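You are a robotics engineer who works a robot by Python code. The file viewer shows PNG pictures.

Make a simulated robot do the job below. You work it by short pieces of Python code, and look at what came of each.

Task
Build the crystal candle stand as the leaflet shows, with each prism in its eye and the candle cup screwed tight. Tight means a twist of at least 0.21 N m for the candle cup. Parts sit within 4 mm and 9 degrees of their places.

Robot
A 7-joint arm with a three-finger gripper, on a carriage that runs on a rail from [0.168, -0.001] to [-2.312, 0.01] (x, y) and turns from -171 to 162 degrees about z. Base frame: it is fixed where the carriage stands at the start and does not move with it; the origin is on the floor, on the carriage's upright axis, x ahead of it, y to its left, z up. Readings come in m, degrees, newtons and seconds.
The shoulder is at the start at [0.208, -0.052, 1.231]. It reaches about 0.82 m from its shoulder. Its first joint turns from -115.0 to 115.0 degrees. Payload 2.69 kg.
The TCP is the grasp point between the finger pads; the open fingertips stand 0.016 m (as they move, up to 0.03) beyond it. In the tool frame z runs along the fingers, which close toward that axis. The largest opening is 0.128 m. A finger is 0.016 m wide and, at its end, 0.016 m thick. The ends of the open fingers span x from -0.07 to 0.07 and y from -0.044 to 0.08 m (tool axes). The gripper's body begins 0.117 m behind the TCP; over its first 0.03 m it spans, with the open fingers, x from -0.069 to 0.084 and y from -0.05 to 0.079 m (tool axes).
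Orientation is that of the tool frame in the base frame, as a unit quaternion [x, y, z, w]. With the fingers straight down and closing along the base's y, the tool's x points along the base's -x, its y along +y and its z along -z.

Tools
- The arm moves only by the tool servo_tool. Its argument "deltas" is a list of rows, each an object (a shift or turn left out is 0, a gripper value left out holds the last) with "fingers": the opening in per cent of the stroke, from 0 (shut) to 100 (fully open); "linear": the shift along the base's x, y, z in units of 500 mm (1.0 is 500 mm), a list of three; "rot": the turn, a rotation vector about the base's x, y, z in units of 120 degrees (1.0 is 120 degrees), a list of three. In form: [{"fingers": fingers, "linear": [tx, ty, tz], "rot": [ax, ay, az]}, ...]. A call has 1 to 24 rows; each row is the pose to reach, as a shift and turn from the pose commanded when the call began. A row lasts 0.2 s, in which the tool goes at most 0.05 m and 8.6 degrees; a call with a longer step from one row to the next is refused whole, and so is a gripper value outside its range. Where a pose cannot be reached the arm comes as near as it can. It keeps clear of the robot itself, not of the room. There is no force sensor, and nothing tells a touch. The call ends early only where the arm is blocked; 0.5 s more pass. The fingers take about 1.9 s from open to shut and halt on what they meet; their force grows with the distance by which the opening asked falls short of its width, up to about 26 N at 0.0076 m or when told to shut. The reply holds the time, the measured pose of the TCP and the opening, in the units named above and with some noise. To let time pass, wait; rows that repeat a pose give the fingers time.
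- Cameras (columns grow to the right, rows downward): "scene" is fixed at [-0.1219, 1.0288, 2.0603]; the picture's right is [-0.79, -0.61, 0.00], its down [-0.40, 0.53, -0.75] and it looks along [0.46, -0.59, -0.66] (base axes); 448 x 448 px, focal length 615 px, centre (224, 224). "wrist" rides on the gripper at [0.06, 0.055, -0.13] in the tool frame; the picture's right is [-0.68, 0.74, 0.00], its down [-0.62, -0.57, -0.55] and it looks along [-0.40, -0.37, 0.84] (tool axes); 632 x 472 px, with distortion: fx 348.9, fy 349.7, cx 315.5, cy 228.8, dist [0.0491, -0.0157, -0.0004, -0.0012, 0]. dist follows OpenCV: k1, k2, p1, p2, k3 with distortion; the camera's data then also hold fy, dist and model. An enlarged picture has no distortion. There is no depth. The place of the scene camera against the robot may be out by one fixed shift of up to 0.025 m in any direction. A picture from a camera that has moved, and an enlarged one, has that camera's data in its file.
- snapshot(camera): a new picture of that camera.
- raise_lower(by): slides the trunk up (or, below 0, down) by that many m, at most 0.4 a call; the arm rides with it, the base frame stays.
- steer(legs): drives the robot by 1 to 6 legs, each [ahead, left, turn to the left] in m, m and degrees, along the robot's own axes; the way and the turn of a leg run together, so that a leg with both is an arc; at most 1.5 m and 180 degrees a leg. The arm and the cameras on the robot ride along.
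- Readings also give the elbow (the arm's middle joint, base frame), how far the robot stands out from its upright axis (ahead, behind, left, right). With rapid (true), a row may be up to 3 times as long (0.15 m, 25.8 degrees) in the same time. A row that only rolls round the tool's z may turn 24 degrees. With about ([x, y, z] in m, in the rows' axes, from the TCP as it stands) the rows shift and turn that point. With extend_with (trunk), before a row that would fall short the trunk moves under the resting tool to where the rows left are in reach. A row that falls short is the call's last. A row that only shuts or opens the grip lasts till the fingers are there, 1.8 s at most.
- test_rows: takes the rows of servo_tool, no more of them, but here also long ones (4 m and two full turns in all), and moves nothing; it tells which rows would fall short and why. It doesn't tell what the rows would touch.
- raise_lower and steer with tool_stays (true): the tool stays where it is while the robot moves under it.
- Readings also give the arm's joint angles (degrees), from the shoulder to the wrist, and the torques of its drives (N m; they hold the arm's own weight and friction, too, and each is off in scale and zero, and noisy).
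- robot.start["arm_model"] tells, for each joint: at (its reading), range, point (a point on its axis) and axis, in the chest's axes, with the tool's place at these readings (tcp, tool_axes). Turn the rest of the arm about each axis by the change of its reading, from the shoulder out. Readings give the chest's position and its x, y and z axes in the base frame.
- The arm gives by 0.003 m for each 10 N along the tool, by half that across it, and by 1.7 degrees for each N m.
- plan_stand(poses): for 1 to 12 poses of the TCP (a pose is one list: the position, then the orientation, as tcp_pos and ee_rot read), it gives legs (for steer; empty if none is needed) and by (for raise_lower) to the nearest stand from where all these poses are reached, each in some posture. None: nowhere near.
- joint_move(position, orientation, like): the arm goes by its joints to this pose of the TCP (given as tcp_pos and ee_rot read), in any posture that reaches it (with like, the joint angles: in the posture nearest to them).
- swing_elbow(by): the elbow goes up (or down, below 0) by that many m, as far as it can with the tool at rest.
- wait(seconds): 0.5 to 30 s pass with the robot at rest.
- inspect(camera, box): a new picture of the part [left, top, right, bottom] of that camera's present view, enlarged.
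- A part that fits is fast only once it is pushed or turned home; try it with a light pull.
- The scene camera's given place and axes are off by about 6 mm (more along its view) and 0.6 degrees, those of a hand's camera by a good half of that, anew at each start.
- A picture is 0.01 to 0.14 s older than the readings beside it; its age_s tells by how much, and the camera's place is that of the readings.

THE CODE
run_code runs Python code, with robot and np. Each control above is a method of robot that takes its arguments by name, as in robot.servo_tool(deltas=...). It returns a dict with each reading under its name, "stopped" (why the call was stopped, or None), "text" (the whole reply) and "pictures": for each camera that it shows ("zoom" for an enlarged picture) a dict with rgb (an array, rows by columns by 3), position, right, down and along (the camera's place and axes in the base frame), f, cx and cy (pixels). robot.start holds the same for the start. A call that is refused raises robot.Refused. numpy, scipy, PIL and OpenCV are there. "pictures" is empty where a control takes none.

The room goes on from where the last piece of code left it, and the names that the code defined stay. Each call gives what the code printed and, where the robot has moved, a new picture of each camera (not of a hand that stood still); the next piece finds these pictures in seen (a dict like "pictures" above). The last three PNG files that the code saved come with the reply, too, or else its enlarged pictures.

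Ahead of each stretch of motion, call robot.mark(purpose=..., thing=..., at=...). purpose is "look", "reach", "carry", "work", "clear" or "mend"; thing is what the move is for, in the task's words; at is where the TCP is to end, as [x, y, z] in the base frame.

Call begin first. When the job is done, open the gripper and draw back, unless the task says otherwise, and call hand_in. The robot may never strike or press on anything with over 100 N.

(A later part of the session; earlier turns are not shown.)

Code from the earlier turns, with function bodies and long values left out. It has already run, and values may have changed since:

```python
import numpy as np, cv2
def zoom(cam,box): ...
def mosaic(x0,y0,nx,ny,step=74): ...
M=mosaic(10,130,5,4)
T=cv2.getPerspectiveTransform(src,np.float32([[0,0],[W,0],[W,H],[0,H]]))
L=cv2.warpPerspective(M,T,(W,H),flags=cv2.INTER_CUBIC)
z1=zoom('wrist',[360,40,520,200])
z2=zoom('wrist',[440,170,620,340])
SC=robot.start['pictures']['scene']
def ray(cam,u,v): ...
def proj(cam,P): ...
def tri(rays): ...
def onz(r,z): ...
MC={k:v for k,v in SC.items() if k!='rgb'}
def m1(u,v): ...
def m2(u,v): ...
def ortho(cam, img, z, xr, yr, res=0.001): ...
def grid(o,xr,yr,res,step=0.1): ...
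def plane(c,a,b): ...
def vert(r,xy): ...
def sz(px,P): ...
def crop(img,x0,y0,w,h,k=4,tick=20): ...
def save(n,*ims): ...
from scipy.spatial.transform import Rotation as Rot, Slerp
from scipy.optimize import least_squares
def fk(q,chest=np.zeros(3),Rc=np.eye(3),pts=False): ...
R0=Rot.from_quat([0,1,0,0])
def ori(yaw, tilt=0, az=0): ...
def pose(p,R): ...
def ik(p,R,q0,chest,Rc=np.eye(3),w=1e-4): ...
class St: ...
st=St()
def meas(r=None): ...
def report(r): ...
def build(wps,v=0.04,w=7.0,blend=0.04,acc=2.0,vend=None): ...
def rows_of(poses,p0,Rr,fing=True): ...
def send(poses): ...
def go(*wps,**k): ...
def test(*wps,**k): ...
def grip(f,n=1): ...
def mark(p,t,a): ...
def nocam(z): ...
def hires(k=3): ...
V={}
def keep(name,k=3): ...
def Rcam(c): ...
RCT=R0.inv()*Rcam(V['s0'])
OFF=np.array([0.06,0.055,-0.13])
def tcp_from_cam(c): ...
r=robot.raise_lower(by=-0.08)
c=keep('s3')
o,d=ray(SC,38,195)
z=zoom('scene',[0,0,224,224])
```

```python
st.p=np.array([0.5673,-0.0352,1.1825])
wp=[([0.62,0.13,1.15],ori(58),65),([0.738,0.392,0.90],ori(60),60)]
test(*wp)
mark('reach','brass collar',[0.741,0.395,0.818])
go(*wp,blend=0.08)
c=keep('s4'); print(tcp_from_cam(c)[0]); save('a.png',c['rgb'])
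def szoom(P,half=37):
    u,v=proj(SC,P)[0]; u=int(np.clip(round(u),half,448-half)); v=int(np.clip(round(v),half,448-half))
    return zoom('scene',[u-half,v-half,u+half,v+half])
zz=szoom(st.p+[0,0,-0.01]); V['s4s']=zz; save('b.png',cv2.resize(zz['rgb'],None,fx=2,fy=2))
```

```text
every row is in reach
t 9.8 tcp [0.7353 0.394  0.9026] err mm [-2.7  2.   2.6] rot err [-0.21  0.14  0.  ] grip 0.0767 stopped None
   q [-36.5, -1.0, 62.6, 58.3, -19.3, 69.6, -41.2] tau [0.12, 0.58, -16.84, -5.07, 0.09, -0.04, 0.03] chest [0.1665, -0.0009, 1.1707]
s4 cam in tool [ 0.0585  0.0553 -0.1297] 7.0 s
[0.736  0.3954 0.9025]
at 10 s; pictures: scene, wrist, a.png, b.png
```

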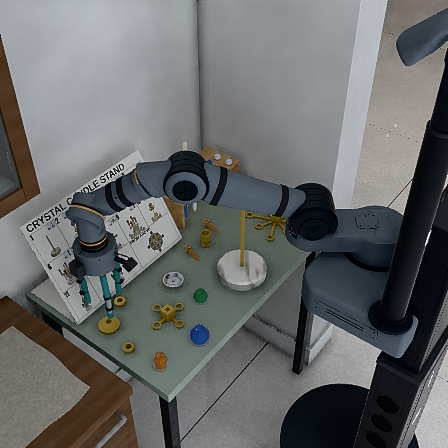

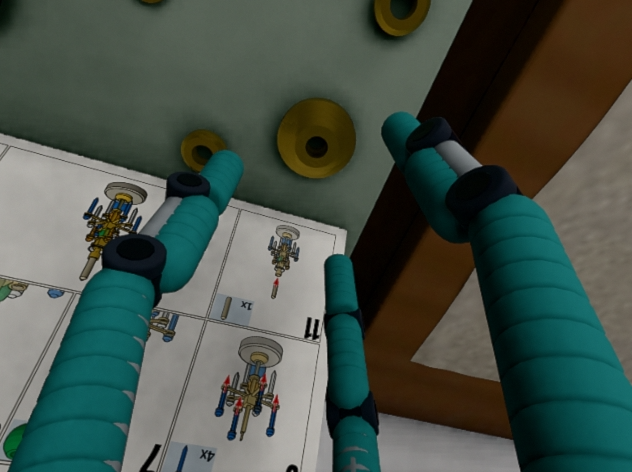

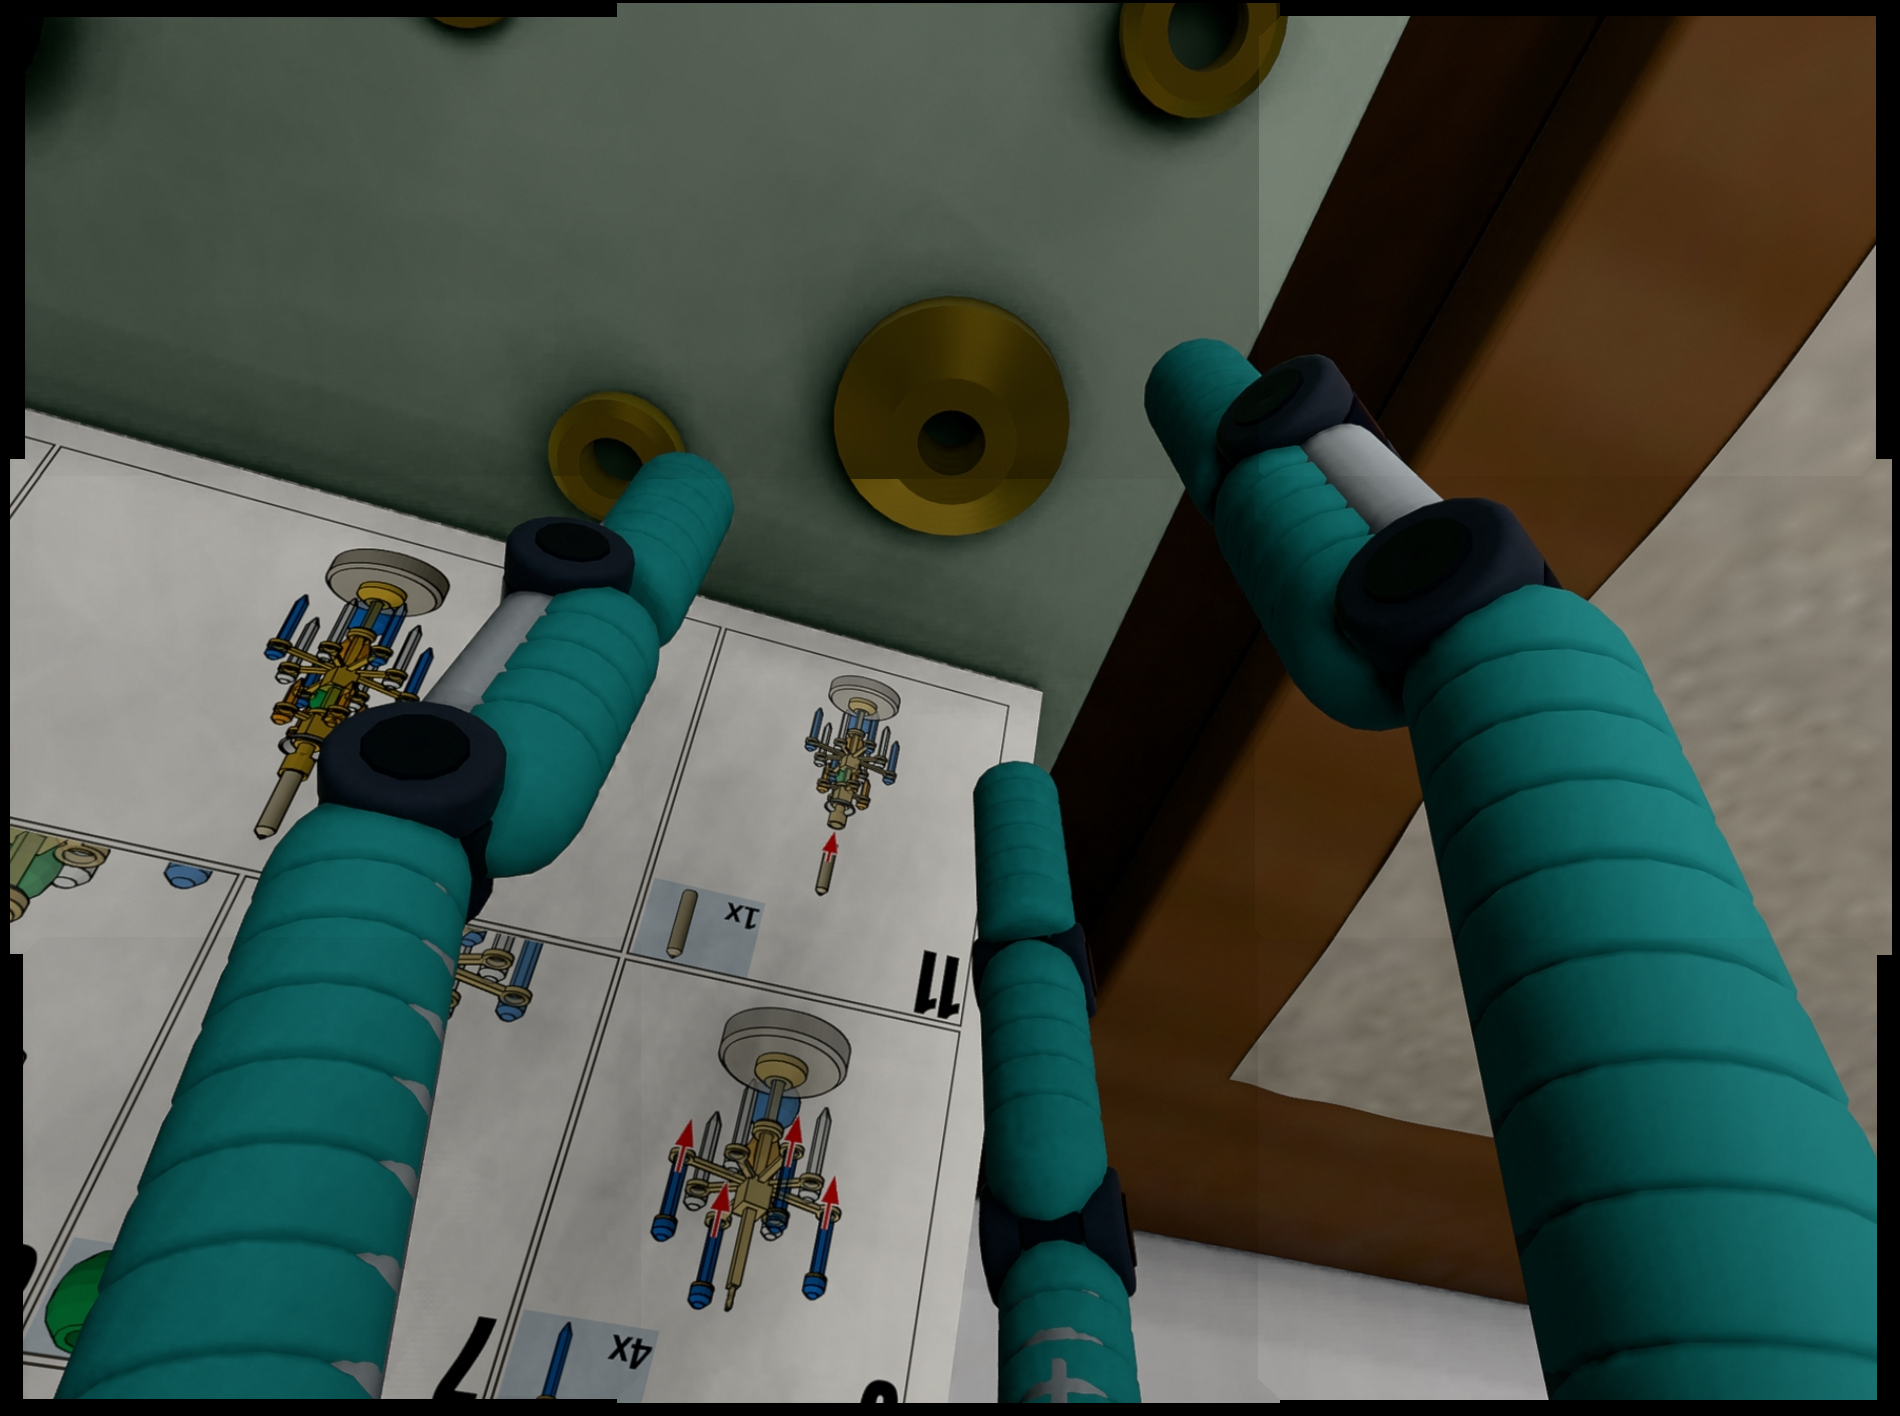

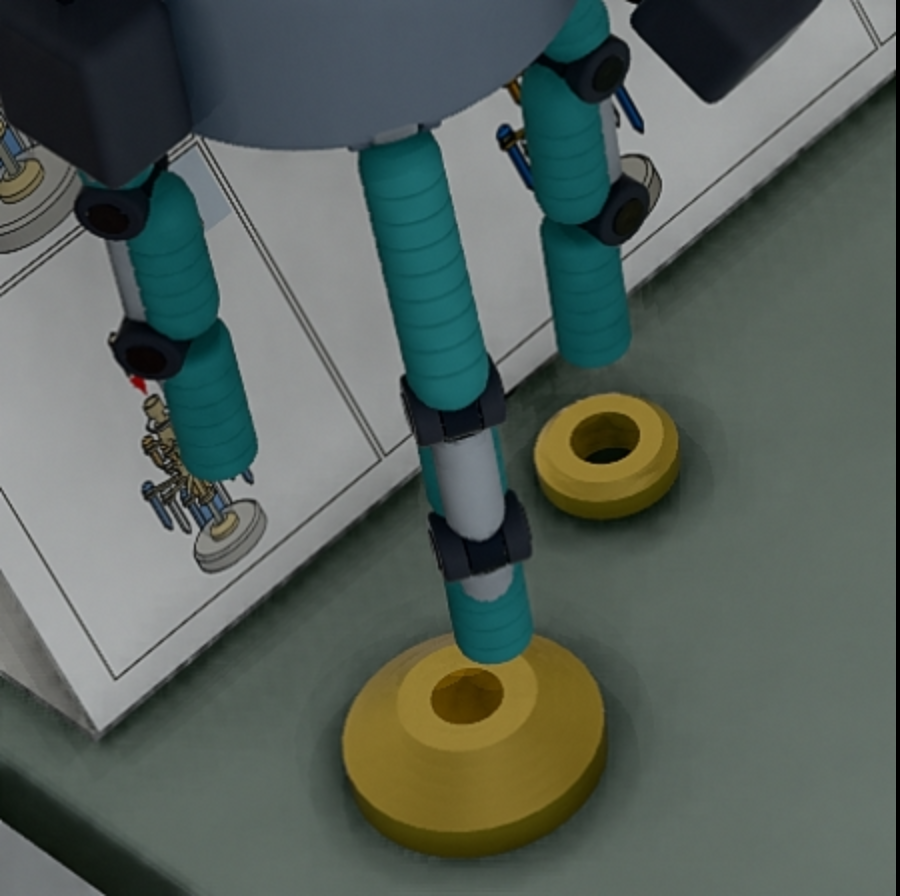

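```python
from scipy.ndimage import map_coordinates, gaussian_filter
MC['rgb']=M; V['M']=MC
def gimg(c,sig=1.0):
    key=('_g',sig)
    if key not in c: c[key]=gaussian_filter(np.sqrt(c['rgb'].astype(np.float32)+4),(sig,sig,0))
    return c[key]
def edge_search(c,uv,nrm,rng,sig=1.0):
    g=gimg(c,sig); s=np.arange(-rng,rng+0.01,0.5)
    U=uv[:,None,0]+nrm[:,None,0]*s; W=uv[:,None,1]+nrm[:,None,1]*s
    pr=np.stack([map_coordinates(g[...,k],[W,U],order=1,mode='nearest') for k in range(3)],-1)
    gr=np.linalg.norm(np.gradient(pr,axis=1),axis=2)
    gw=gr*np.exp(-0.5*(s/(rng*0.9))**2)
    i=np.clip(gw.argmax(1),1,len(s)-2); a=np.arange(len(i))
    d=(gr[a,i-1]-gr[a,i+1])/(2*(gr[a,i-1]-2*gr[a,i]+gr[a,i+1])-1e-9)
    off=s[i]+np.clip(d,-1,1)*0.5
    ok=(uv[:,0]>3)&(uv[:,1]>3)&(uv[:,0]<g.shape[1]-4)&(uv[:,1]<g.shape[0]-4)
    return uv+nrm*off[:,None],gr[a,i]*ok
def circ(C,r,n=72,a0=0,a1=360,R=None):
    t=np.radians(np.linspace(a0,a1,n,endpoint=(a1-a0)<360)); L_=np.c_[r*np.cos(t),r*np.sin(t),0*t]; T_=np.c_[-np.sin(t),np.cos(t),0*t]
    if R is not None: L_=R.apply(L_);T_=R.apply(T_)
    return np.array(C)+L_,T_
def seg(A,B,n=20):
    A=np.array(A,float);B=np.array(B,float); t=np.linspace(0.06,0.94,n)[:,None]; d=(B-A)/np.linalg.norm(B-A)
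    return A+(B-A)*t,np.tile(d,(n,1))
def cat(*cs): return np.vstack([c[0] for c in cs]),np.vstack([c[1] for c in cs])
def fit_edges(views,model,x0,rngs=(8,4,2.5),sig=1.0,prior=None,scale=1e-3):
    """model(x,i)->(points,tangents) for view i"""
    x=np.array(x0,float)
    for rng in rngs:
        obs=[]
        for i,c in enumerate(views):
            P,T=model(x,i); uv=proj(c,P); t=proj(c,P+T*1e-4)-uv; t/=np.linalg.norm(t,axis=1)[:,None]+1e-12; n=np.c_[t[:,1],-t[:,0]]
            e,w=edge_search(c,uv,n,rng,sig); w=np.minimum(w/(np.percentile(w,60)+1e-9),1); obs.append((e,n,w))
        def f(x):
            o=[((proj(c,model(x,i)[0])-e)*n).sum(1)*w for i,(c,(e,n,w)) in enumerate(zip(views,obs))]
            if prior: o.append(prior(x))
            return np.concatenate(o)
        s=least_squares(f,x,loss='cauchy',f_scale=max(rng/5,0.5),x_scale=scale,diff_step=None); x=s.x
    return x,float(np.median(np.abs(s.fun)))
def overlay(c,P,k=3,pad=25,extra=None,gain=1.0):
    uv=proj(c,P); x0,y0=np.maximum(np.floor(uv.min(0)-pad).astype(int),0); x1,y1=np.ceil(uv.max(0)+pad).astype(int)
    im=cv2.resize(np.clip(c['rgb'][y0:y1,x0:x1]*float(gain),0,255).astype(np.uint8),None,fx=k,fy=k,interpolation=cv2.INTER_CUBIC)
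    for u,v in uv: cv2.circle(im,(int((u-x0+0.5)*k),int((v-y0+0.5)*k)),1,(255,0,255),-1)
    return im
def centre(c,uv,z,rs):
    P0=onz(ray(c,*uv),z)
    m=lambda x,i: cat(*[circ([x[0],x[1],z],r*x[2]/1e-2) for r in rs])
    x,e=fit_edges([c],m,[P0[0],P0[1],1e-2],rngs=(4,3,2))
    return proj(c,[x[0],x[1],z])[0],x[2]/1e-2*rs[0],overlay(c,m(x,0)[0],k=2,pad=8,gain=1.5)
# name: (z, radii, {view:uv})
LM={
'Hf2':(0.8785,[0.0075],{'M':(1274,242),'s1':(533,856)}),
'Hf4':(0.8785,[0.0075],{'M':(1169,323),'s1':(666,878),'s2':(678,676),'s3':(645,756)}),
'Hb3':(0.8785,[0.0075],{'M':(1154,250),'s1':(596,915),'s2':(598,723),'s3':(556,805)}),
'Hb5':(0.8785,[0.0075],{'M':(1046,332),'s1':(724,936),'s2':(742,750),'s3':(719,834)}),
'cup':(0.838,[0.0155,0.0115],{'M':(1184,622.5),'s1':(895,738),'s2':(942,515),'s3':(941,575)}),
'ring1':(0.798,[0.0078],{'M':(665,1029),'s1':(1308,830),'s3':(1447,719),'s4':(611,469)}),
'ring2':(0.798,[0.0078],{'M':(716.5,1310),'s3':(1720,567)}),
'collar':(0.805,[0.0078],{'M':(596.5,1158.5),'s1':(1424,821),'s4':(951,442)}),
'eA':(0.792,[0.012,0.0078],{'M':(1773,571),'s1':(540,364)}),
'eB':(0.792,[0.012,0.0078],{'M':(1643,440),'s2':(442,241),'s3':(375,270)}),
'eC':(0.792,[0.012,0.0078],{'M':(1450,512),'s2':(642,372),'s3':(604,416)}),
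'eD':(0.792,[0.012,0.0078],{'M':(1709,503),'s1':(496,441),'s2':(483,138),'s3':(417,155)}),
'eE':(0.792,[0.012,0.0078],{'M':(1677,612),'s1':(634,420),'s2':(648,108),'s3':(605,123)}),
'eF':(0.792,[0.012,0.0078],{'M':(1546,473),'s2':(544,311),'s3':(493,349)}),
'eG':(0.792,[0.012,0.0078],{'M':(1575,651),'s1':(721,479),'s2':(747,189),'s3':(720,213)}),
'eH':(0.792,[0.012,0.0078],{'M':(1508,580),'s2':(696,286),'s3':(663,321)}),
}
for k,uvz in {'eA':(165,197),'eB':(214,413),'eC':(446,345),'eD':(187,313),'eE':(292,151),'eF':(328,383)}.items():
    LM[k][2]['s0']=tuple(proj(V['s0'],onz(ray(z1,*uvz),0.792))[0])
for k,uvz in {'Hf2':(332,251),'Hb3':(446,258),'Hf4':(497,162)}.items():
    LM[k][2]['s0']=tuple(proj(V['s0'],onz(ray(z2,*uvz),0.8785))[0])
OBS={};ims=[]
for k,(z,rs,d) in LM.items():
    OBS[k]={};row=[]
    for n,uv in d.items():
        c2,r,im=centre(V[n],uv,z,rs); OBS[k][n]=c2; row.append(f'{n}:{np.round(c2-uv,1)} r{r*1000:.1f}'); ims.append(cv2.resize(im,(140,140)))
    print(k,*row)
def sheet(ims,n=12):
    ims=ims+[np.zeros_like(ims[0])]*((-len(ims))%n)
    return np.vstack([np.hstack(ims[i:i+n]) for i in range(0,len(ims),n)])
save('a.png',sheet(ims))
```

```text
Hf2 M:[-0.2  0.2] r8.1 s1:[-0.9  1. ] r7.9 s0:[0.1 0.8] r7.9
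Hf4 M:[-0.1  0.7] r8.1 s1:[-0.4  0.9] r7.9 s2:[-0.4  0.4] r7.8 s3:[-0.5  0.1] r7.9 s0:[ 0.2 -0.1] r8.0
Hb3 M:[-0.4 -0.1] r8.1 s1:[0.3 0.9] r7.9 s2:[-0.5  1.2] r7.8 s3:[0.2 1.7] r7.9 s0:[-1.6  0.3] r8.0
Hb5 M:[-0.9 -0.2] r8.1 s1:[-0.8  0.5] r7.9 s2:[0.3 1.5] r7.8 s3:[-0.7  1.6] r7.9
cup M:[0.1 0.3] r15.6 s1:[-0.4  0.2] r15.0 s2:[-0.2 -0.6] r15.1 s3:[-0.3  0.7] r15.2
ring1 M:[0.3 0.8] r7.7 s1:[-0.4  0.8] r7.3 s3:[ 0.2 -1.8] r7.4 s4:[-0.  -0.3] r7.6
ring2 M:[ 0.3 -0.2] r7.7 s3:[-0.2  1.8] r7.5
collar M:[-0.1  0.3] r7.7 s1:[0.5 0.4] r7.1 s4:[-0.   1.2] r7.6
eA M:[-0.3 -0.2] r12.5 s1:[-1.2  0.5] r12.2 s0:[1.6 1.8] r12.3
eB M:[ 0.4 -0.4] r12.5 s2:[0.5 0.2] r12.3 s3:[0.5 1.2] r12.3 s0:[1.1 2.6] r12.2
eC M:[ 0.2 -0.1] r12.4 s2:[-0.   0.7] r12.2 s3:[0.2 0.8] r12.2 s0:[-0.3  1.5] r12.4
eD M:[ 0.8 -0.3] r12.4 s1:[1.2 0.1] r12.2 s2:[0.1 0.8] r12.2 s3:[1.1 1.3] r12.2 s0:[1.6 0.8] r12.5
eE M:[-0.2 -0.3] r12.5 s1:[0.5 1.4] r12.2 s2:[-0.8  1.8] r12.2 s3:[-0.7  0.7] r12.2 s0:[0.1 1.2] r12.4
eF M:[-0.   0.4] r12.4 s2:[0.1 0.9] r12.2 s3:[-0.2  0.8] r12.2 s0:[0.7 1.9] r12.3
eG M:[-0.5 -1.8] r12.5 s1:[ 1.7 -1.2] r12.4 s2:[0.5 0.9] r12.2 s3:[0. 1.] r12.3
eH M:[-0.   0.4] r12.5 s2:[-0.   0.6] r12.5 s3:[1.2 0.1] r12.4
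at 10 s; pictures: a.png
```

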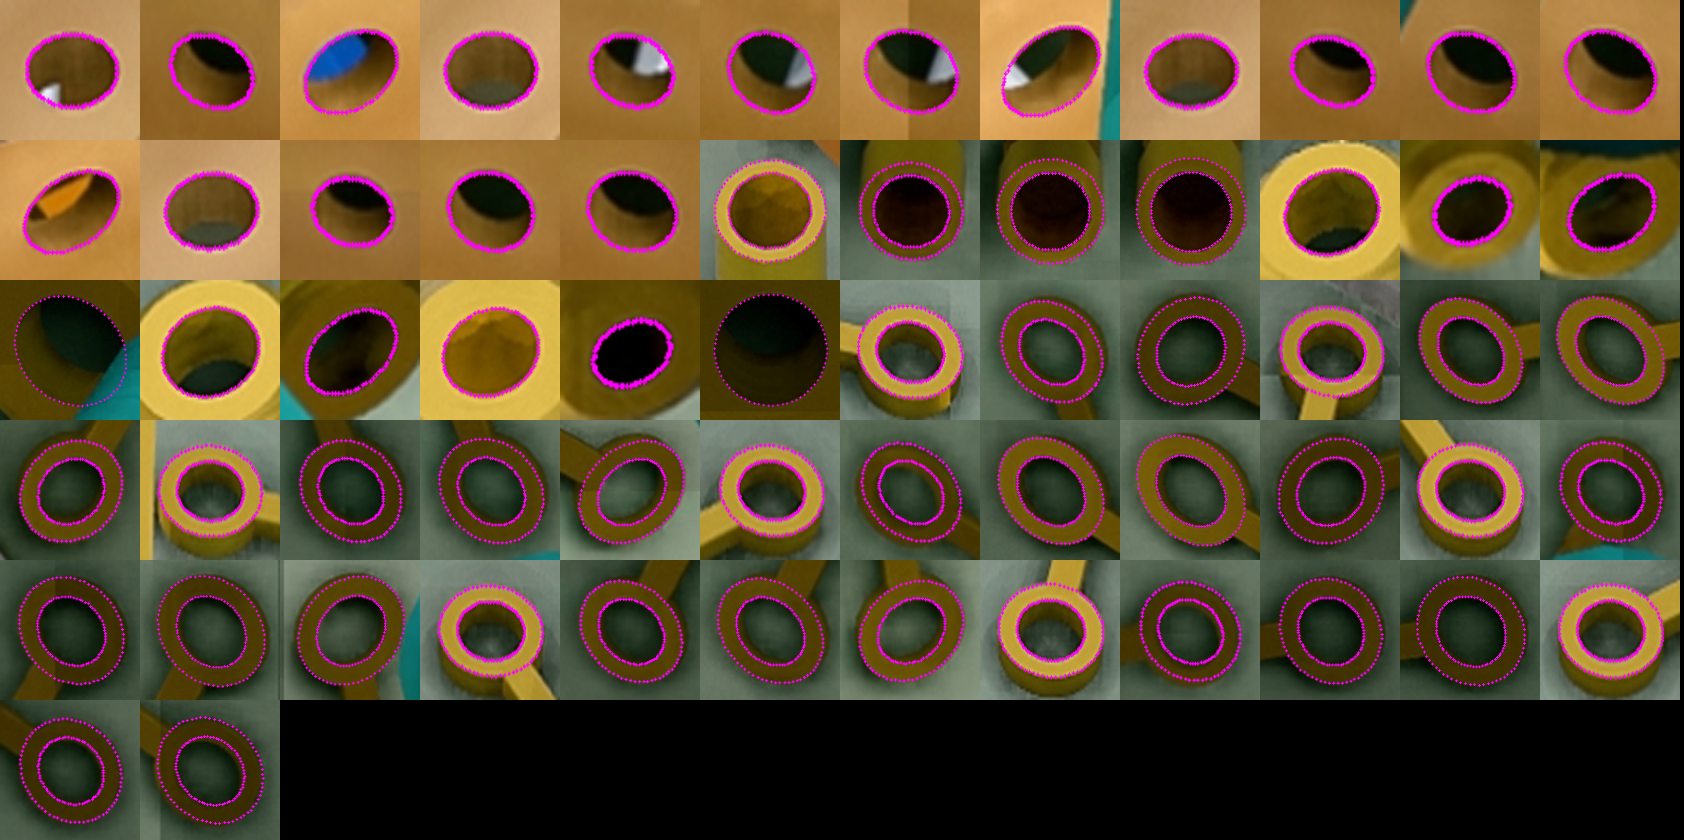

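```python
# leaflet 3D corners (rough) -> homographies
LC=np.array([[0.9585,0.4422,1.046],[0.961,0.0234,1.0436],onz(ray(SC,15+414/448*180,145+233/448*180),0.79),onz(ray(SC,15+157/448*180,145+444/448*180),0.79)])
Lq=np.float32([[0,0],[750,0],[750,550],[0,550]])
Ls=cv2.cvtColor(cv2.resize(L,(750,550),interpolation=cv2.INTER_AREA),cv2.COLOR_RGB2GRAY)
HM=np.linalg.inv(T)@np.array([[2,0,0.5],[0,2,0.5],[0,0,1.]])
fe=cv2.goodFeaturesToTrack(Ls,60,0.05,45)[:,0]
fe=np.array([p for p in np.round(fe).astype(int) if 22<p[0]<728 and 22<p[1]<528])
def hm(Hh,p): q=Hh@np.r_[p,1]; return q[:2]/q[2]
def leaf_obs(n,search=20):
    c=V[n]; Hh=cv2.getPerspectiveTransform(Lq,proj(c,LC).astype(np.float32)); g=cv2.cvtColor(c['rgb'],cv2.COLOR_RGB2GRAY)
    for it in range(2):
        w=cv2.warpPerspective(g,Hh,(750,550),flags=cv2.INTER_LINEAR|cv2.WARP_INVERSE_MAP); w=np.pad(w,50)
        res={}
        for i,(x,y) in enumerate(fe):
            tpl=Ls[y-20:y+21,x-20:x+21]; s_=search if it==0 else 4
            m=cv2.matchTemplate(w[y+30-s_:y+71+s_,x+30-s_:x+71+s_],tpl,cv2.TM_CCOEFF_NORMED)
            j,k=np.unravel_index(m.argmax(),m.shape)
            if m.max()>0.85 and 0<j<2*s_ and 0<k<2*s_:
                dx=(m[j,k-1]-m[j,k+1])/(2*(m[j,k-1]-2*m[j,k]+m[j,k+1])); dy=(m[j-1,k]-m[j+1,k])/(2*(m[j-1,k]-2*m[j,k]+m[j+1,k]))
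                res[i]=hm(Hh,[x+k-s_+dx,y+j-s_+dy])
        if len(res)>=6 and it==0:
            Hh,_=cv2.findHomography(fe[list(res)].astype(np.float32),np.float32(list(res.values())),cv2.RANSAC,4)
    return res
for i,p in enumerate(fe): OBS[f'L{i}']={'M':hm(HM,p)}
for n in ('s1','s2','s3','s4'):
    res=leaf_obs(n); print(n,len(res))
    for i,uv in res.items(): OBS[f'L{i}'][n]=uv
OBS['tip']={'M':np.array([1414.7,387.3]),'s2':np.array([1137,407.]),'s3':np.array([1184,509.])}
OBS['candle']={'M':np.array([1053,64.]),'s1':np.array([581,1098.]),'s2':np.array([577,916.]),'s3':np.array([529,1033.])}
def adj(c,dp,dr,local=True):
    Rc=Rcam(c); d=dict(c)
    if local: Rn=Rc*Rot.from_rotvec(dr); d['position']=np.array(c['position'])+Rc.apply(dp)
    else: Rn=Rot.from_rotvec(dr)*Rc; d['position']=np.array(c['position'])+dp
    d['right'],d['down'],d['along']=Rn.as_matrix().T; return d
def run_ba(extra=None):
    global XS,XW,XV,PT
    names=[k for k in OBS if len(OBS[k])>=2]; vs=sorted({n for k in names for n in OBS[k] if n!='M'})
    P0=np.array([tri([ray(V[n],*uv) for n,uv in OBS[k].items()])[0] for k in names])
    idx={n:[i for i,k in enumerate(names) if n in OBS[k]] for n in vs+['M']}; uvs={n:np.array([OBS[names[i]][n] for i in idx[n]]) for n in idx}
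    ey=[i for i,k in enumerate(names) if k[0]=='e']; ho=[i for i,k in enumerate(names) if k[0]=='H']
    def f(x):
        xs=x[:6];xw=x[6:12];xv=x[12:12+6*len(vs)].reshape(-1,6);P=x[12+6*len(vs):].reshape(-1,3)
        o=[xs[:3]/0.015,xs[3:]/0.01,xw[:3]/0.003,xw[3:]/0.006]
        o.append((proj(adj(MC,xs[:3],xs[3:],False),P[idx['M']])-uvs['M']).ravel()/0.7)
        for j,n in enumerate(vs):
            c=adj(adj(nocam(V[n]),xv[j,:3],xv[j,3:],False),xw[:3],xw[3:])
            o.append((proj(c,P[idx[n]])-uvs[n]).ravel()/0.7); o.append(xv[j,:3]/0.001); o.append(xv[j,3:]/0.002)
        o.append((P[ey,2]-P[ey,2].mean())/0.0002); o.append((P[ho,2]-P[ho,2].mean())/0.0002)
        if extra: o.append(extra(xw))
        return np.concatenate(o)
    s=least_squares(f,np.r_[np.zeros(12+6*len(vs)),P0.ravel()],loss='soft_l1',f_scale=2.0,x_scale=1e-3)
    x=s.x; XS=x[:6];XW=x[6:12];XV=dict(zip(vs,x[12:12+6*len(vs)].reshape(-1,6)));PT=dict(zip(names,x[12+6*len(vs):].reshape(-1,3)))
    sd=np.sqrt(np.diag(np.linalg.inv(s.jac.T@s.jac)))
    print('rms',np.sqrt(np.mean(s.fun**2)),'\nscene',XS[:3]*1000,np.degrees(XS[3:]),'sd',sd[:3]*1000,'\nwrist',XW[:3]*1000,np.degrees(XW[3:]),'sd',sd[6:9]*1000,np.degrees(sd[9:12]))
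    for n in vs: print(n,XV[n][:3]*1000,np.degrees(XV[n][3:]))
    for k in names:
        if k[0]!='L': print(k,PT[k])
run_ba()
```

```text
s1 38
s2 42
s3 37
s4 7
rms 0.31083941468844184 
scene [-1.8279 -3.5456 -3.3692] [ 0.2125  0.039  -0.149 ] sd [4.7152 3.1255 4.2051] 
wrist [-1.3627 -0.1286 -0.2359] [-0.0347 -0.0053 -0.24  ] sd [1.6177 2.1709 2.6595] [0.1385 0.1108 0.1513]
s0 [-0.153   0.0521 -0.2425] [-0.0043  0.0381  0.0377]
s1 [ 0.4648 -0.8623  0.7016] [ 0.0592 -0.0231 -0.0515]
s2 [-0.4678  0.8051  0.4832] [-0.0204 -0.0328  0.0319]
s3 [-0.1157  0.3894 -0.5132] [-0.0157  0.0346  0.0048]
s4 [ 0.2817 -0.3804 -0.386 ] [-0.0008 -0.004  -0.0025]
Hf2 [ 0.8476 -0.223   0.8754]
Hf4 [ 0.8479 -0.1351  0.8754]
Hb3 [ 0.8937 -0.1792  0.8754]
Hb5 [ 0.8941 -0.0914  0.8754]
cup [ 0.7333 -0.0028  0.8273]
ring1 [0.7733 0.3195 0.7934]
ring2 [0.6475 0.417  0.7934]
collar [0.7395 0.3946 0.8013]
eA [ 0.5472 -0.2505  0.786 ]
eB [ 0.6575 -0.2981  0.786 ]
eC [ 0.7048 -0.1877  0.786 ]
eD [ 0.6013 -0.2758  0.786 ]
eE [ 0.5691 -0.1946  0.786 ]
eF [ 0.6829 -0.2436  0.786 ]
eG [ 0.5944 -0.1401  0.786 ]
eH [ 0.6497 -0.1617  0.786 ]
tip [0.5785 0.0268 1.0696]
candle [ 0.9373 -0.1565  0.9864]
at 10 s; pictures: none, as the robot has not moved
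```

```python
def toolcam(c,xw):
    d=dict(c); d['position']=OFF.copy(); d['right'],d['down'],d['along']=RCT.as_matrix().T
    return adj(d,xw[:3],xw[3:])
def sil_cyl(O,A,B,r,n=12):
    """silhouette lines of a cylinder A->B seen from O"""
    A=np.array(A,float);B=np.array(B,float); a=(B-A)/np.linalg.norm(B-A); w=O-A; w=w-a*(w@a); D=np.linalg.norm(w); w/=D; s=np.cross(a,w)
    out=[]
    for sg in (1,-1):
        m=w*(r/D)+sg*s*np.sqrt(1-(r/D)**2); out.append(seg(A+m*r,B+m*r,n))
    return cat(*out)
def sil_cap(O,C,a,rr,rf,n=15):
    """silhouette of a rounded end: torus (ring radius rr, tube rf) centred at C, axis a; far end"""
    v=C-O; D=np.linalg.norm(v); v/=D; e1=a-v*(a@v); e1/=np.linalg.norm(e1); e2=np.cross(v,e1)
    P=[];T_=[]
    for t in np.radians(np.linspace(-75,75,n)):
        m=e1*np.cos(t)+e2*np.sin(t); m=m-v*(rr+rf)/D; m/=np.linalg.norm(m)
        h=m-a*(m@a); h/=np.linalg.norm(h); P.append(C+h*rr+m*rf); T_.append(np.cross(v,m))
    return np.array(P),np.array(T_)
AZ=np.radians([90,210,330])
def finger_sil(O,rad,zt,rho,rf,lean=0,ln=0.012):
    out=[]
    for a in AZ:
        e=np.array([np.cos(a),np.sin(a),0]); ax=np.array([0,0,1.])+e*lean; ax/=np.linalg.norm(ax); C=e*rad+[0,0,zt-rf]
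        out.append(sil_cyl(O,C-ax*ln,C,rho,8)); out.append(sil_cap(O,C,ax,rho-rf,rf))
    return cat(*out)
vs=['s0','s1','s4']
for n in vs: gimg(V[n])
tc=[toolcam(V[n],XW) for n in vs]
def fmodel(x,i):
    O=tc[i]['position']+x[:3]
    P,T_=finger_sil(O,V[vs[i]]['grip']/2+x[3],[0.016,x[4],x[5]][i],x[6],x[7],x[8]*10)
    return P-x[:3],T_
x0=[0,0,0,0.008,0.024,0.026,0.008,0.005,0]
x,e=fit_edges(tc,fmodel,x0,rngs=(25,14,8,4,2.5),prior=lambda x:np.r_[x[:3]/0.01,(x[7]-0.005)/0.003]); print(x*1000,e)
save('a.png',np.vstack([cv2.resize(overlay(tc[i],fmodel(x,i)[0],k=1),(1200,int(1200*0.55))) for i in (0,2)]))
XF=x
```

```text
[-0.0322 -1.544   0.5848  8.6578 26.3314 28.397   7.9835  3.2892 -2.3995] 0.3100365874030921
at 10 s; pictures: a.png
```

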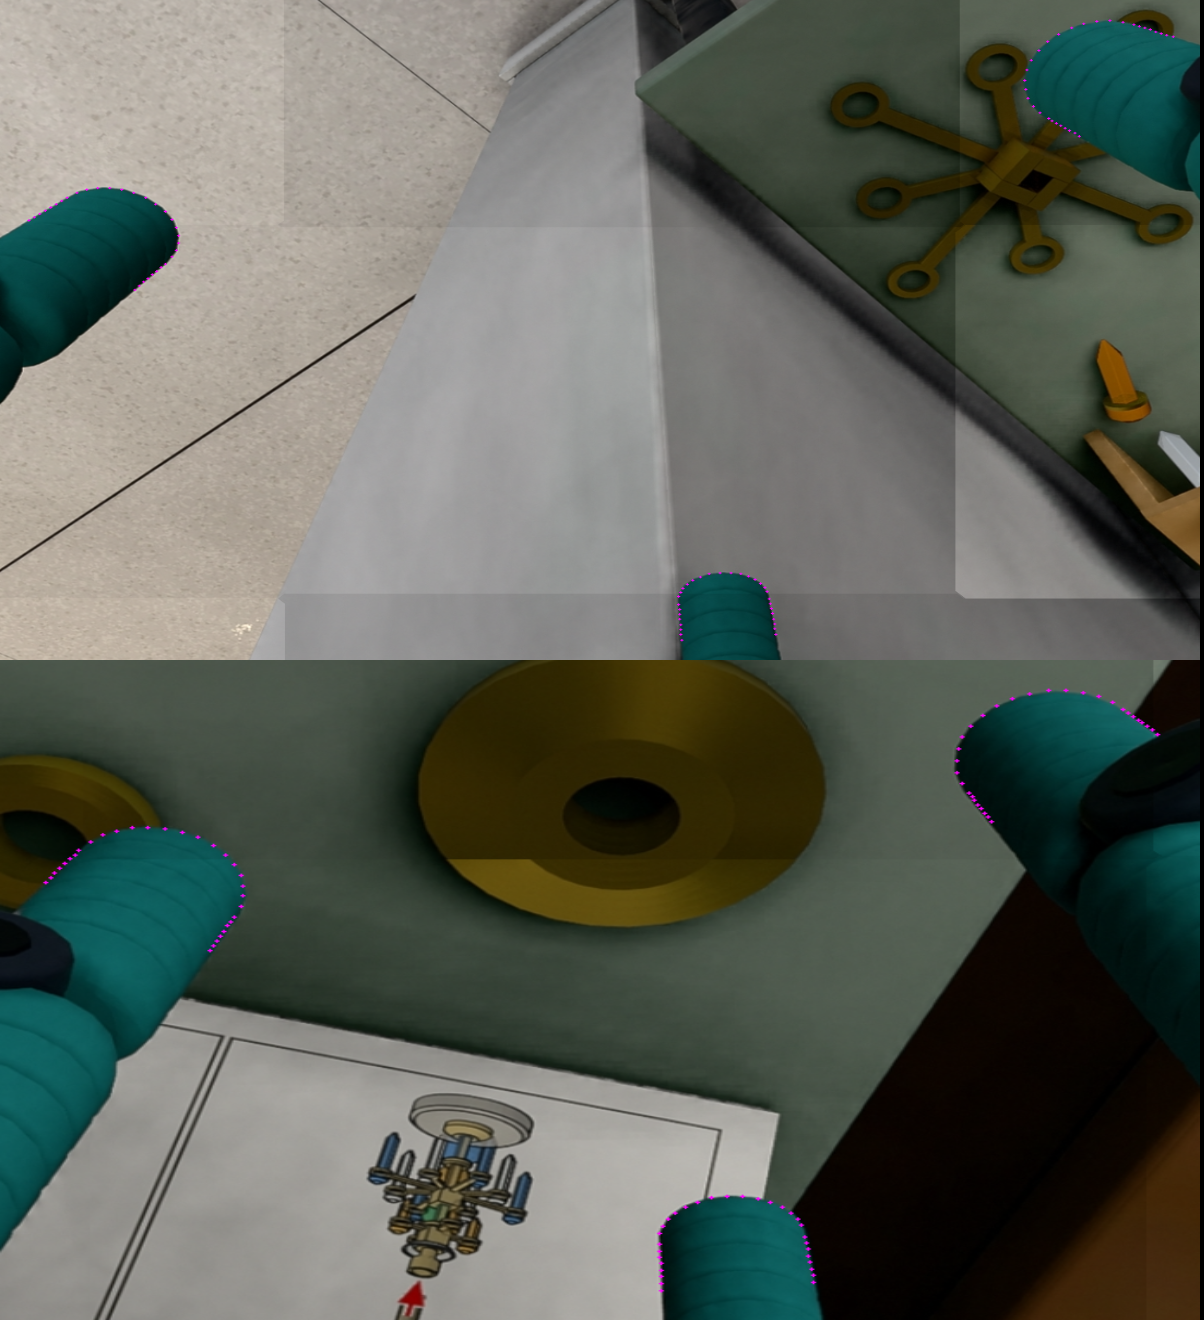

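```python
c0=toolcam(V['s0'],XW); AXP=Rcam(c0).inv().apply(np.array([0,0,0.022])-(c0['position']+XF[:3]))
def ex(xw):
    c=toolcam({'right':0},xw); return (Rcam(c).inv().apply(np.array([0,0,0.022])-c['position'])-AXP)/np.array([0.0002,0.0002,0.0006])
run_ba(ex)
def ztip(g): return 0.030-0.066*(1-np.sqrt(1-((g/2-0.0235)/0.066)**2))
def cs(c): return adj(c,XS[:3],XS[3:],False)
def cw(c,n=None):
    if isinstance(c,str): n=c; c=V[n]
    if n in XV: c=adj(c,XV[n][:3],XV[n][3:],False)
    return adj(c,XW[:3],XW[3:])
gimg(MC); Mc=cs(MC)
for n in V:
    if n not in('M','s4s'): gimg(V[n])
# collar: table z from the bottom edge in the scene picture
def near_arc(c,C,r,half=70,n=30):
    a=np.degrees(np.arctan2(*(c['position']-C)[1::-1])); return circ(C,r,n,a-half,a+half)
vw=[Mc,cw('s4'),cw('s1')]
def cm(x,i):
    C=np.array([x[0],x[1],0]); u=np.array([0,0,1.])
    return cat(circ(C+u*x[2],x[3]),circ(C+u*x[2],x[4]),circ(C+u*x[5],x[6]),near_arc(vw[i],C+u*x[7],x[6])) if i==0 else cat(circ(C+u*x[2],x[3]),circ(C+u*x[2],x[4]),near_arc(vw[i],C+u*x[5],-x[6]),near_arc(vw[i],C+u*x[7],x[6]))
p=PT['collar']
x,e=fit_edges(vw,cm,[p[0],p[1],p[2],0.0077,0.015,p[2]-0.012,0.028,p[2]-0.02],rngs=(5,4,2.5)); print('collar',x,e)
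save('a.png',overlay(vw[0],cm(x,0)[0],4),overlay(vw[1],cm(x,1)[0],2,gain=2))
```

```text
rms 0.31245640525609375 
scene [ 0.2962 -3.2075 -2.9676] [ 0.2176  0.0664 -0.2067] sd [4.1674 2.9286 3.0536] 
wrist [-2.4328  0.5039  0.7485] [-0.0099 -0.0195 -0.1874] sd [0.3597 0.4522 0.5872] [0.1354 0.1039 0.1294]
s0 [ 0.2614  0.2492 -0.4203] [0.0103 0.0217 0.0519]
s1 [ 0.248  -0.8478  0.8862] [ 0.0584 -0.0181 -0.0519]
s2 [-0.6003  0.7146  0.5914] [-0.0242 -0.0275  0.0282]
s3 [-0.2958  0.3082 -0.4534] [-0.0197  0.0399  0.0012]
s4 [ 0.367  -0.4404 -0.5282] [-0.0016 -0.0031 -0.0056]
Hf2 [ 0.8485 -0.2243  0.8746]
Hf4 [ 0.8488 -0.1363  0.8746]
Hb3 [ 0.8946 -0.1805  0.8746]
Hb5 [ 0.8951 -0.0926  0.8746]
cup [ 0.7344 -0.0038  0.8264]
ring1 [0.7747 0.3187 0.7926]
ring2 [0.6489 0.4163 0.7926]
collar [0.7409 0.3938 0.8005]
eA [ 0.5478 -0.2516  0.7851]
eB [ 0.6581 -0.2992  0.7851]
eC [ 0.7056 -0.1888  0.7852]
eD [ 0.602  -0.2769  0.7851]
eE [ 0.5699 -0.1956  0.7851]
eF [ 0.6836 -0.2447  0.7851]
eG [ 0.5952 -0.1411  0.7851]
eH [ 0.6505 -0.1628  0.7852]
tip [0.5796 0.0259 1.0689]
candle [ 0.9383 -0.1578  0.9856]
collar [0.7409 0.3938 0.8006 0.0077 0.015  0.7895 0.0279 0.7806] 0.08697938650175552
at 10 s; pictures: a.png
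```

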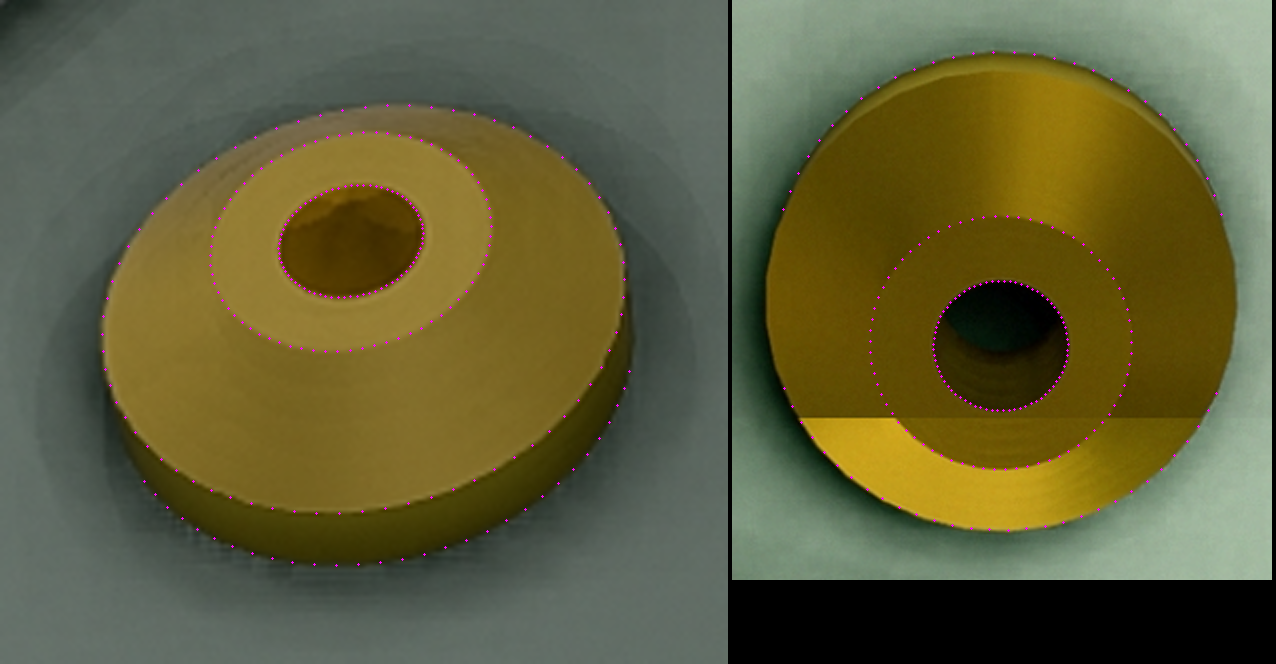

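```python
ZT=0.7805; UZ=np.array([0,0,1.])
def sq(C,h,a): return [np.array(C)+np.sqrt(2)*h*np.array([np.cos(a+np.pi/4+k*np.pi/2),np.sin(a+np.pi/4+k*np.pi/2),0]) for k in range(4)]
def rod_sil(c,xy,h,a,z0,z1,n=25):
    K=sq([xy[0],xy[1],0],h,a); O=c['position']; d=np.array(xy)-O[:2]
    s=[(d[0]*(k[1]-O[1])-d[1]*(k[0]-O[0]))/np.linalg.norm(k[:2]-O[:2]) for k in K]
    return cat(*[seg(K[j]+UZ*z0,K[j]+UZ*z1,n) for j in (np.argmin(s),np.argmax(s))])
def sq_edges(C,h,a,n=8):
    K=sq(C,h,a); return cat(*[seg(K[k],K[(k+1)%4],n) for k in range(4)])
vw=[Mc,cw('s1'),cw('s2'),cw('s3')]
def rm(x,i):
    c=vw[i]; xy=x[:2]+x[7+2*i:9+2*i]
    return cat(rod_sil(c,xy,x[2],x[3]*100,0.83,x[4]-0.003),sq_edges([*xy,x[4]],x[2],x[3]*100,4),sil_cyl(c['position'],[*xy,x[4]+0.008],[*xy,x[5]-0.002],x[6],6),*( [circ([*xy,x[5]],0.002,12)] if i!=1 else []))
x,e=fit_edges(vw,rm,[0.5796,0.0259,0.005,np.radians(35)/100,1.046,1.069,0.003]+[0]*8,rngs=(5,4,2.5),prior=lambda x:x[7:]/0.0005); print('rod',x,np.degrees(x[3]*100),e); XR=x
save('a.png',*[overlay(vw[i],rm(x,i)[0][rm(x,i)[0][:,2]>1.0],5,gain=1.5) for i in (0,2,3)])
def bm(x,i):
    C=np.array([x[0],x[1],0]); c=vw[i]
    return cat(circ(C+UZ*x[2],x[3]),near_arc(c,C+UZ*x[4],x[5]),near_arc(c,C+UZ*ZT,x[5],50))
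x,e=fit_edges(vw,bm,[0.5796,0.0259,0.8085,0.064,0.803,0.07],rngs=(8,4,2.5)); print('base',x,e)
save('b.png',*[overlay(vw[i],bm(x,i)[0],2) for i in (0,3)])
```

```text
rod [ 0.5799  0.0262  0.0048  0.0063  1.0477  1.07    0.0029 -0.0008  0.      0.0002 -0.0002 -0.      0.0001 -0.      0.    ] 35.94077412742773 0.15650424053876313
base [0.5797 0.0261 0.8108 0.0638 0.8039 0.0698] 0.2268131211729757
at 10 s; pictures: a.png, b.png
```

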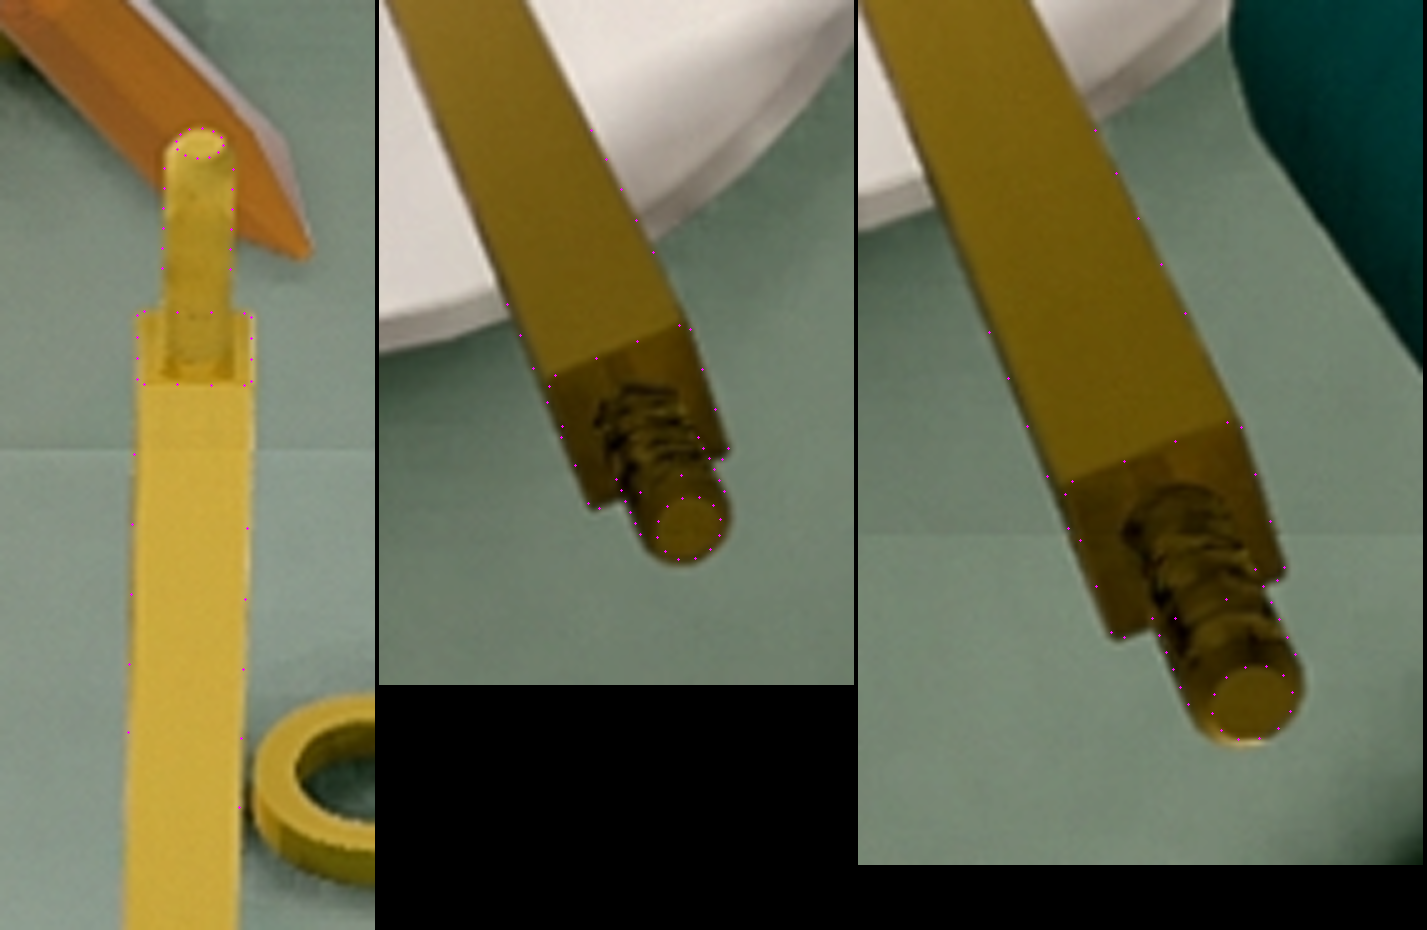

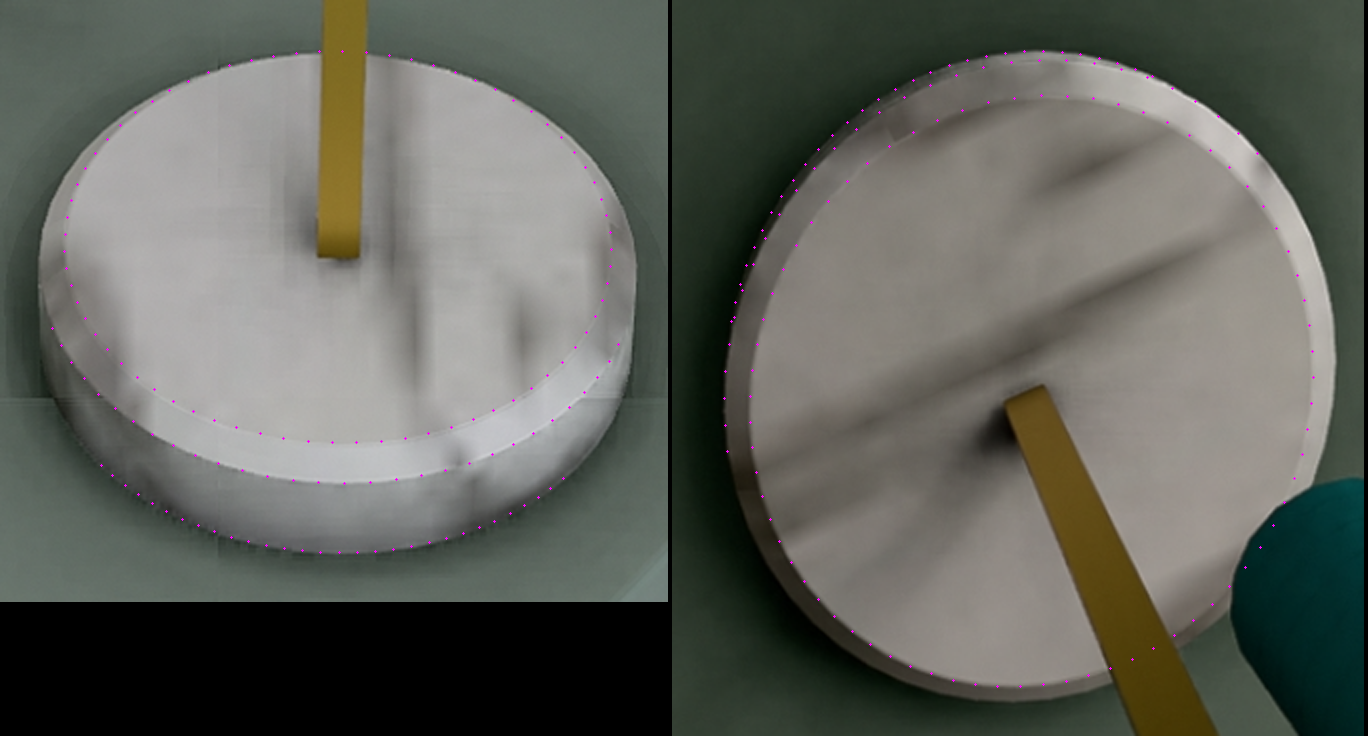

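```python
ROD=np.array([0.5798,0.0261]); RODA=np.radians(35.9); ZSH=1.0477; ZTIP=1.070
def T2(*obs): 
    return tri([ray(Mc if n=='M' else cw(n),u,v) for n,u,v in obs])
ims=[]
for name,obs,rs in [('blue',[('M',1147,1205),('s2',1595,259),('s3',1687,294)],[0.0077,0.013]),('green',[('M',1151.5,978.5),('s1',1220,621)],[0.0077,0.013]),('amber',[('M',907,1366),('s2',1779,360)],[0.0077,0.0115]),('pan',[('M',988.5,916),('s1',1149,721),('s2',1227,511),('s3',1259,568)],[0.0037])]:
    p,e=T2(*obs); print(name,p,e)
    vw=[Mc if o[0]=='M' else cw(o[0]) for o in obs]
    m=lambda x,i: cat(*[circ(x[:3],r) for r in x[3:]])
    x,e=fit_edges(vw,m,[*p,*rs],rngs=(3,2.5,2)); print('  ',x,'h',x[2]-ZT,e); PT[name]=x[:3]
    ims+= [cv2.resize(overlay(vw[i],m(x,i)[0],3,pad=55,gain=1.4),(400,400)) for i in range(2)]
save('a.png',sheet(ims,4))
ims=[]
for name,obs,a0 in [('big',[('M',1614,504),('s2',578,224),('s3',527,253)],22),('small',[('M',954,1087),('s1',1337,687)],-3)]:
    p,e=T2(*obs); print(name,p,e)
    vw=[Mc if o[0]=='M' else cw(o[0]) for o in obs]
    m=lambda x,i: cat(sq_edges(x[:3],x[3],x[5]*100),sq_edges(x[:3],x[4],x[5]*100,14))
    x,e=fit_edges(vw,m,[*p,0.0055,0.014,np.radians(a0)/100],rngs=(4,3,2)); print('  ',x,'h',x[2]-ZT,np.degrees(x[5]*100),e); PT[name]=x[:3]
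    ims+= [cv2.resize(overlay(vw[i],m(x,i)[0],3,pad=45,gain=1.4),(400,400)) for i in range(2)]
save('b.png',sheet(ims,4))
for k in 'ABCDEFGH':
    d=PT['e'+k]-PT['big']; print(k,np.hypot(d[0],d[1]),np.degrees(np.arctan2(d[1],d[0])))
for uv in [(889,1075),(1023,1069),(1027,1173),(889,1181)]:
    c2,r,_=centre(Mc,uv,0.785,[0.0124,0.008]); d=onz(ray(Mc,*c2),0.785)-PT['small']; print(np.hypot(d[0],d[1]),np.degrees(np.arctan2(d[1],d[0])),r)
```

```text
blue [0.5222 0.2864 0.8282] [7.691834887967665e-05, 0.0003411543973871464, 0.00026699813473533683]
   [0.5227 0.2865 0.8283 0.0076 0.0144] h 0.04779912742246806 0.21086114057919575
green [0.6064 0.1796 0.8167] [0.0001855840616899824, 0.00018558406169002438]
   [0.6067 0.1792 0.8159 0.0076 0.0127] h 0.03543126239017369 0.2523247646554049
amber [0.5459 0.4084 0.8302] [0.0003306504905007035, 0.0003306504905005792]
   [0.5469 0.4082 0.8304 0.0073 0.0115] h 0.049895855324562755 0.23492710681965498
pan [0.7102 0.1731 0.7842] [0.00013775665439383133, 8.663392581597703e-05, 0.0003540854076229951, 0.00023033516902674217]
   [0.7102 0.1732 0.7844 0.0036] h 0.0038850236055240073 0.2204495499826955
big [ 0.6264 -0.2205  0.8104] [0.0002343405385993978, 0.00025381073103789334, 0.00020135308025087683]
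   [ 0.6268 -0.2204  0.8098  0.0054  0.014   0.0037] h 0.02929775844258775 21.42555127648902 0.14090610563488404
small [0.6395 0.2759 0.81  ] [0.0002591219532738491, 0.00025912195327381515]
   [ 0.6398  0.2758  0.8103  0.0056  0.0139 -0.0005] h 0.029754479875159334 -3.1452669580342754 0.09902686737220778
A 0.08496082120191237 -158.45778853609744
B 0.0848476030864984 -68.35449852006657
C 0.08487561887142858 21.810795268236287
D 0.06174256253132195 -113.73373710779858
E 0.06212348616432505 156.51279884530405
F 0.0617867119969003 -23.234359881079754
G 0.08534431043651824 111.7838943553515
H 0.06226681435845884 67.64270983749587
0.04228863212984545 -3.4537130558729516 0.012522796776391752
0.04211045858157855 -92.9188070021801 0.01251655367604672
0.041848356519057724 176.9701463910318 0.012507578172120875
0.04183776097835402 86.46013944225948 0.012523220808489258
at 10 s; pictures: a.png, b.png
```

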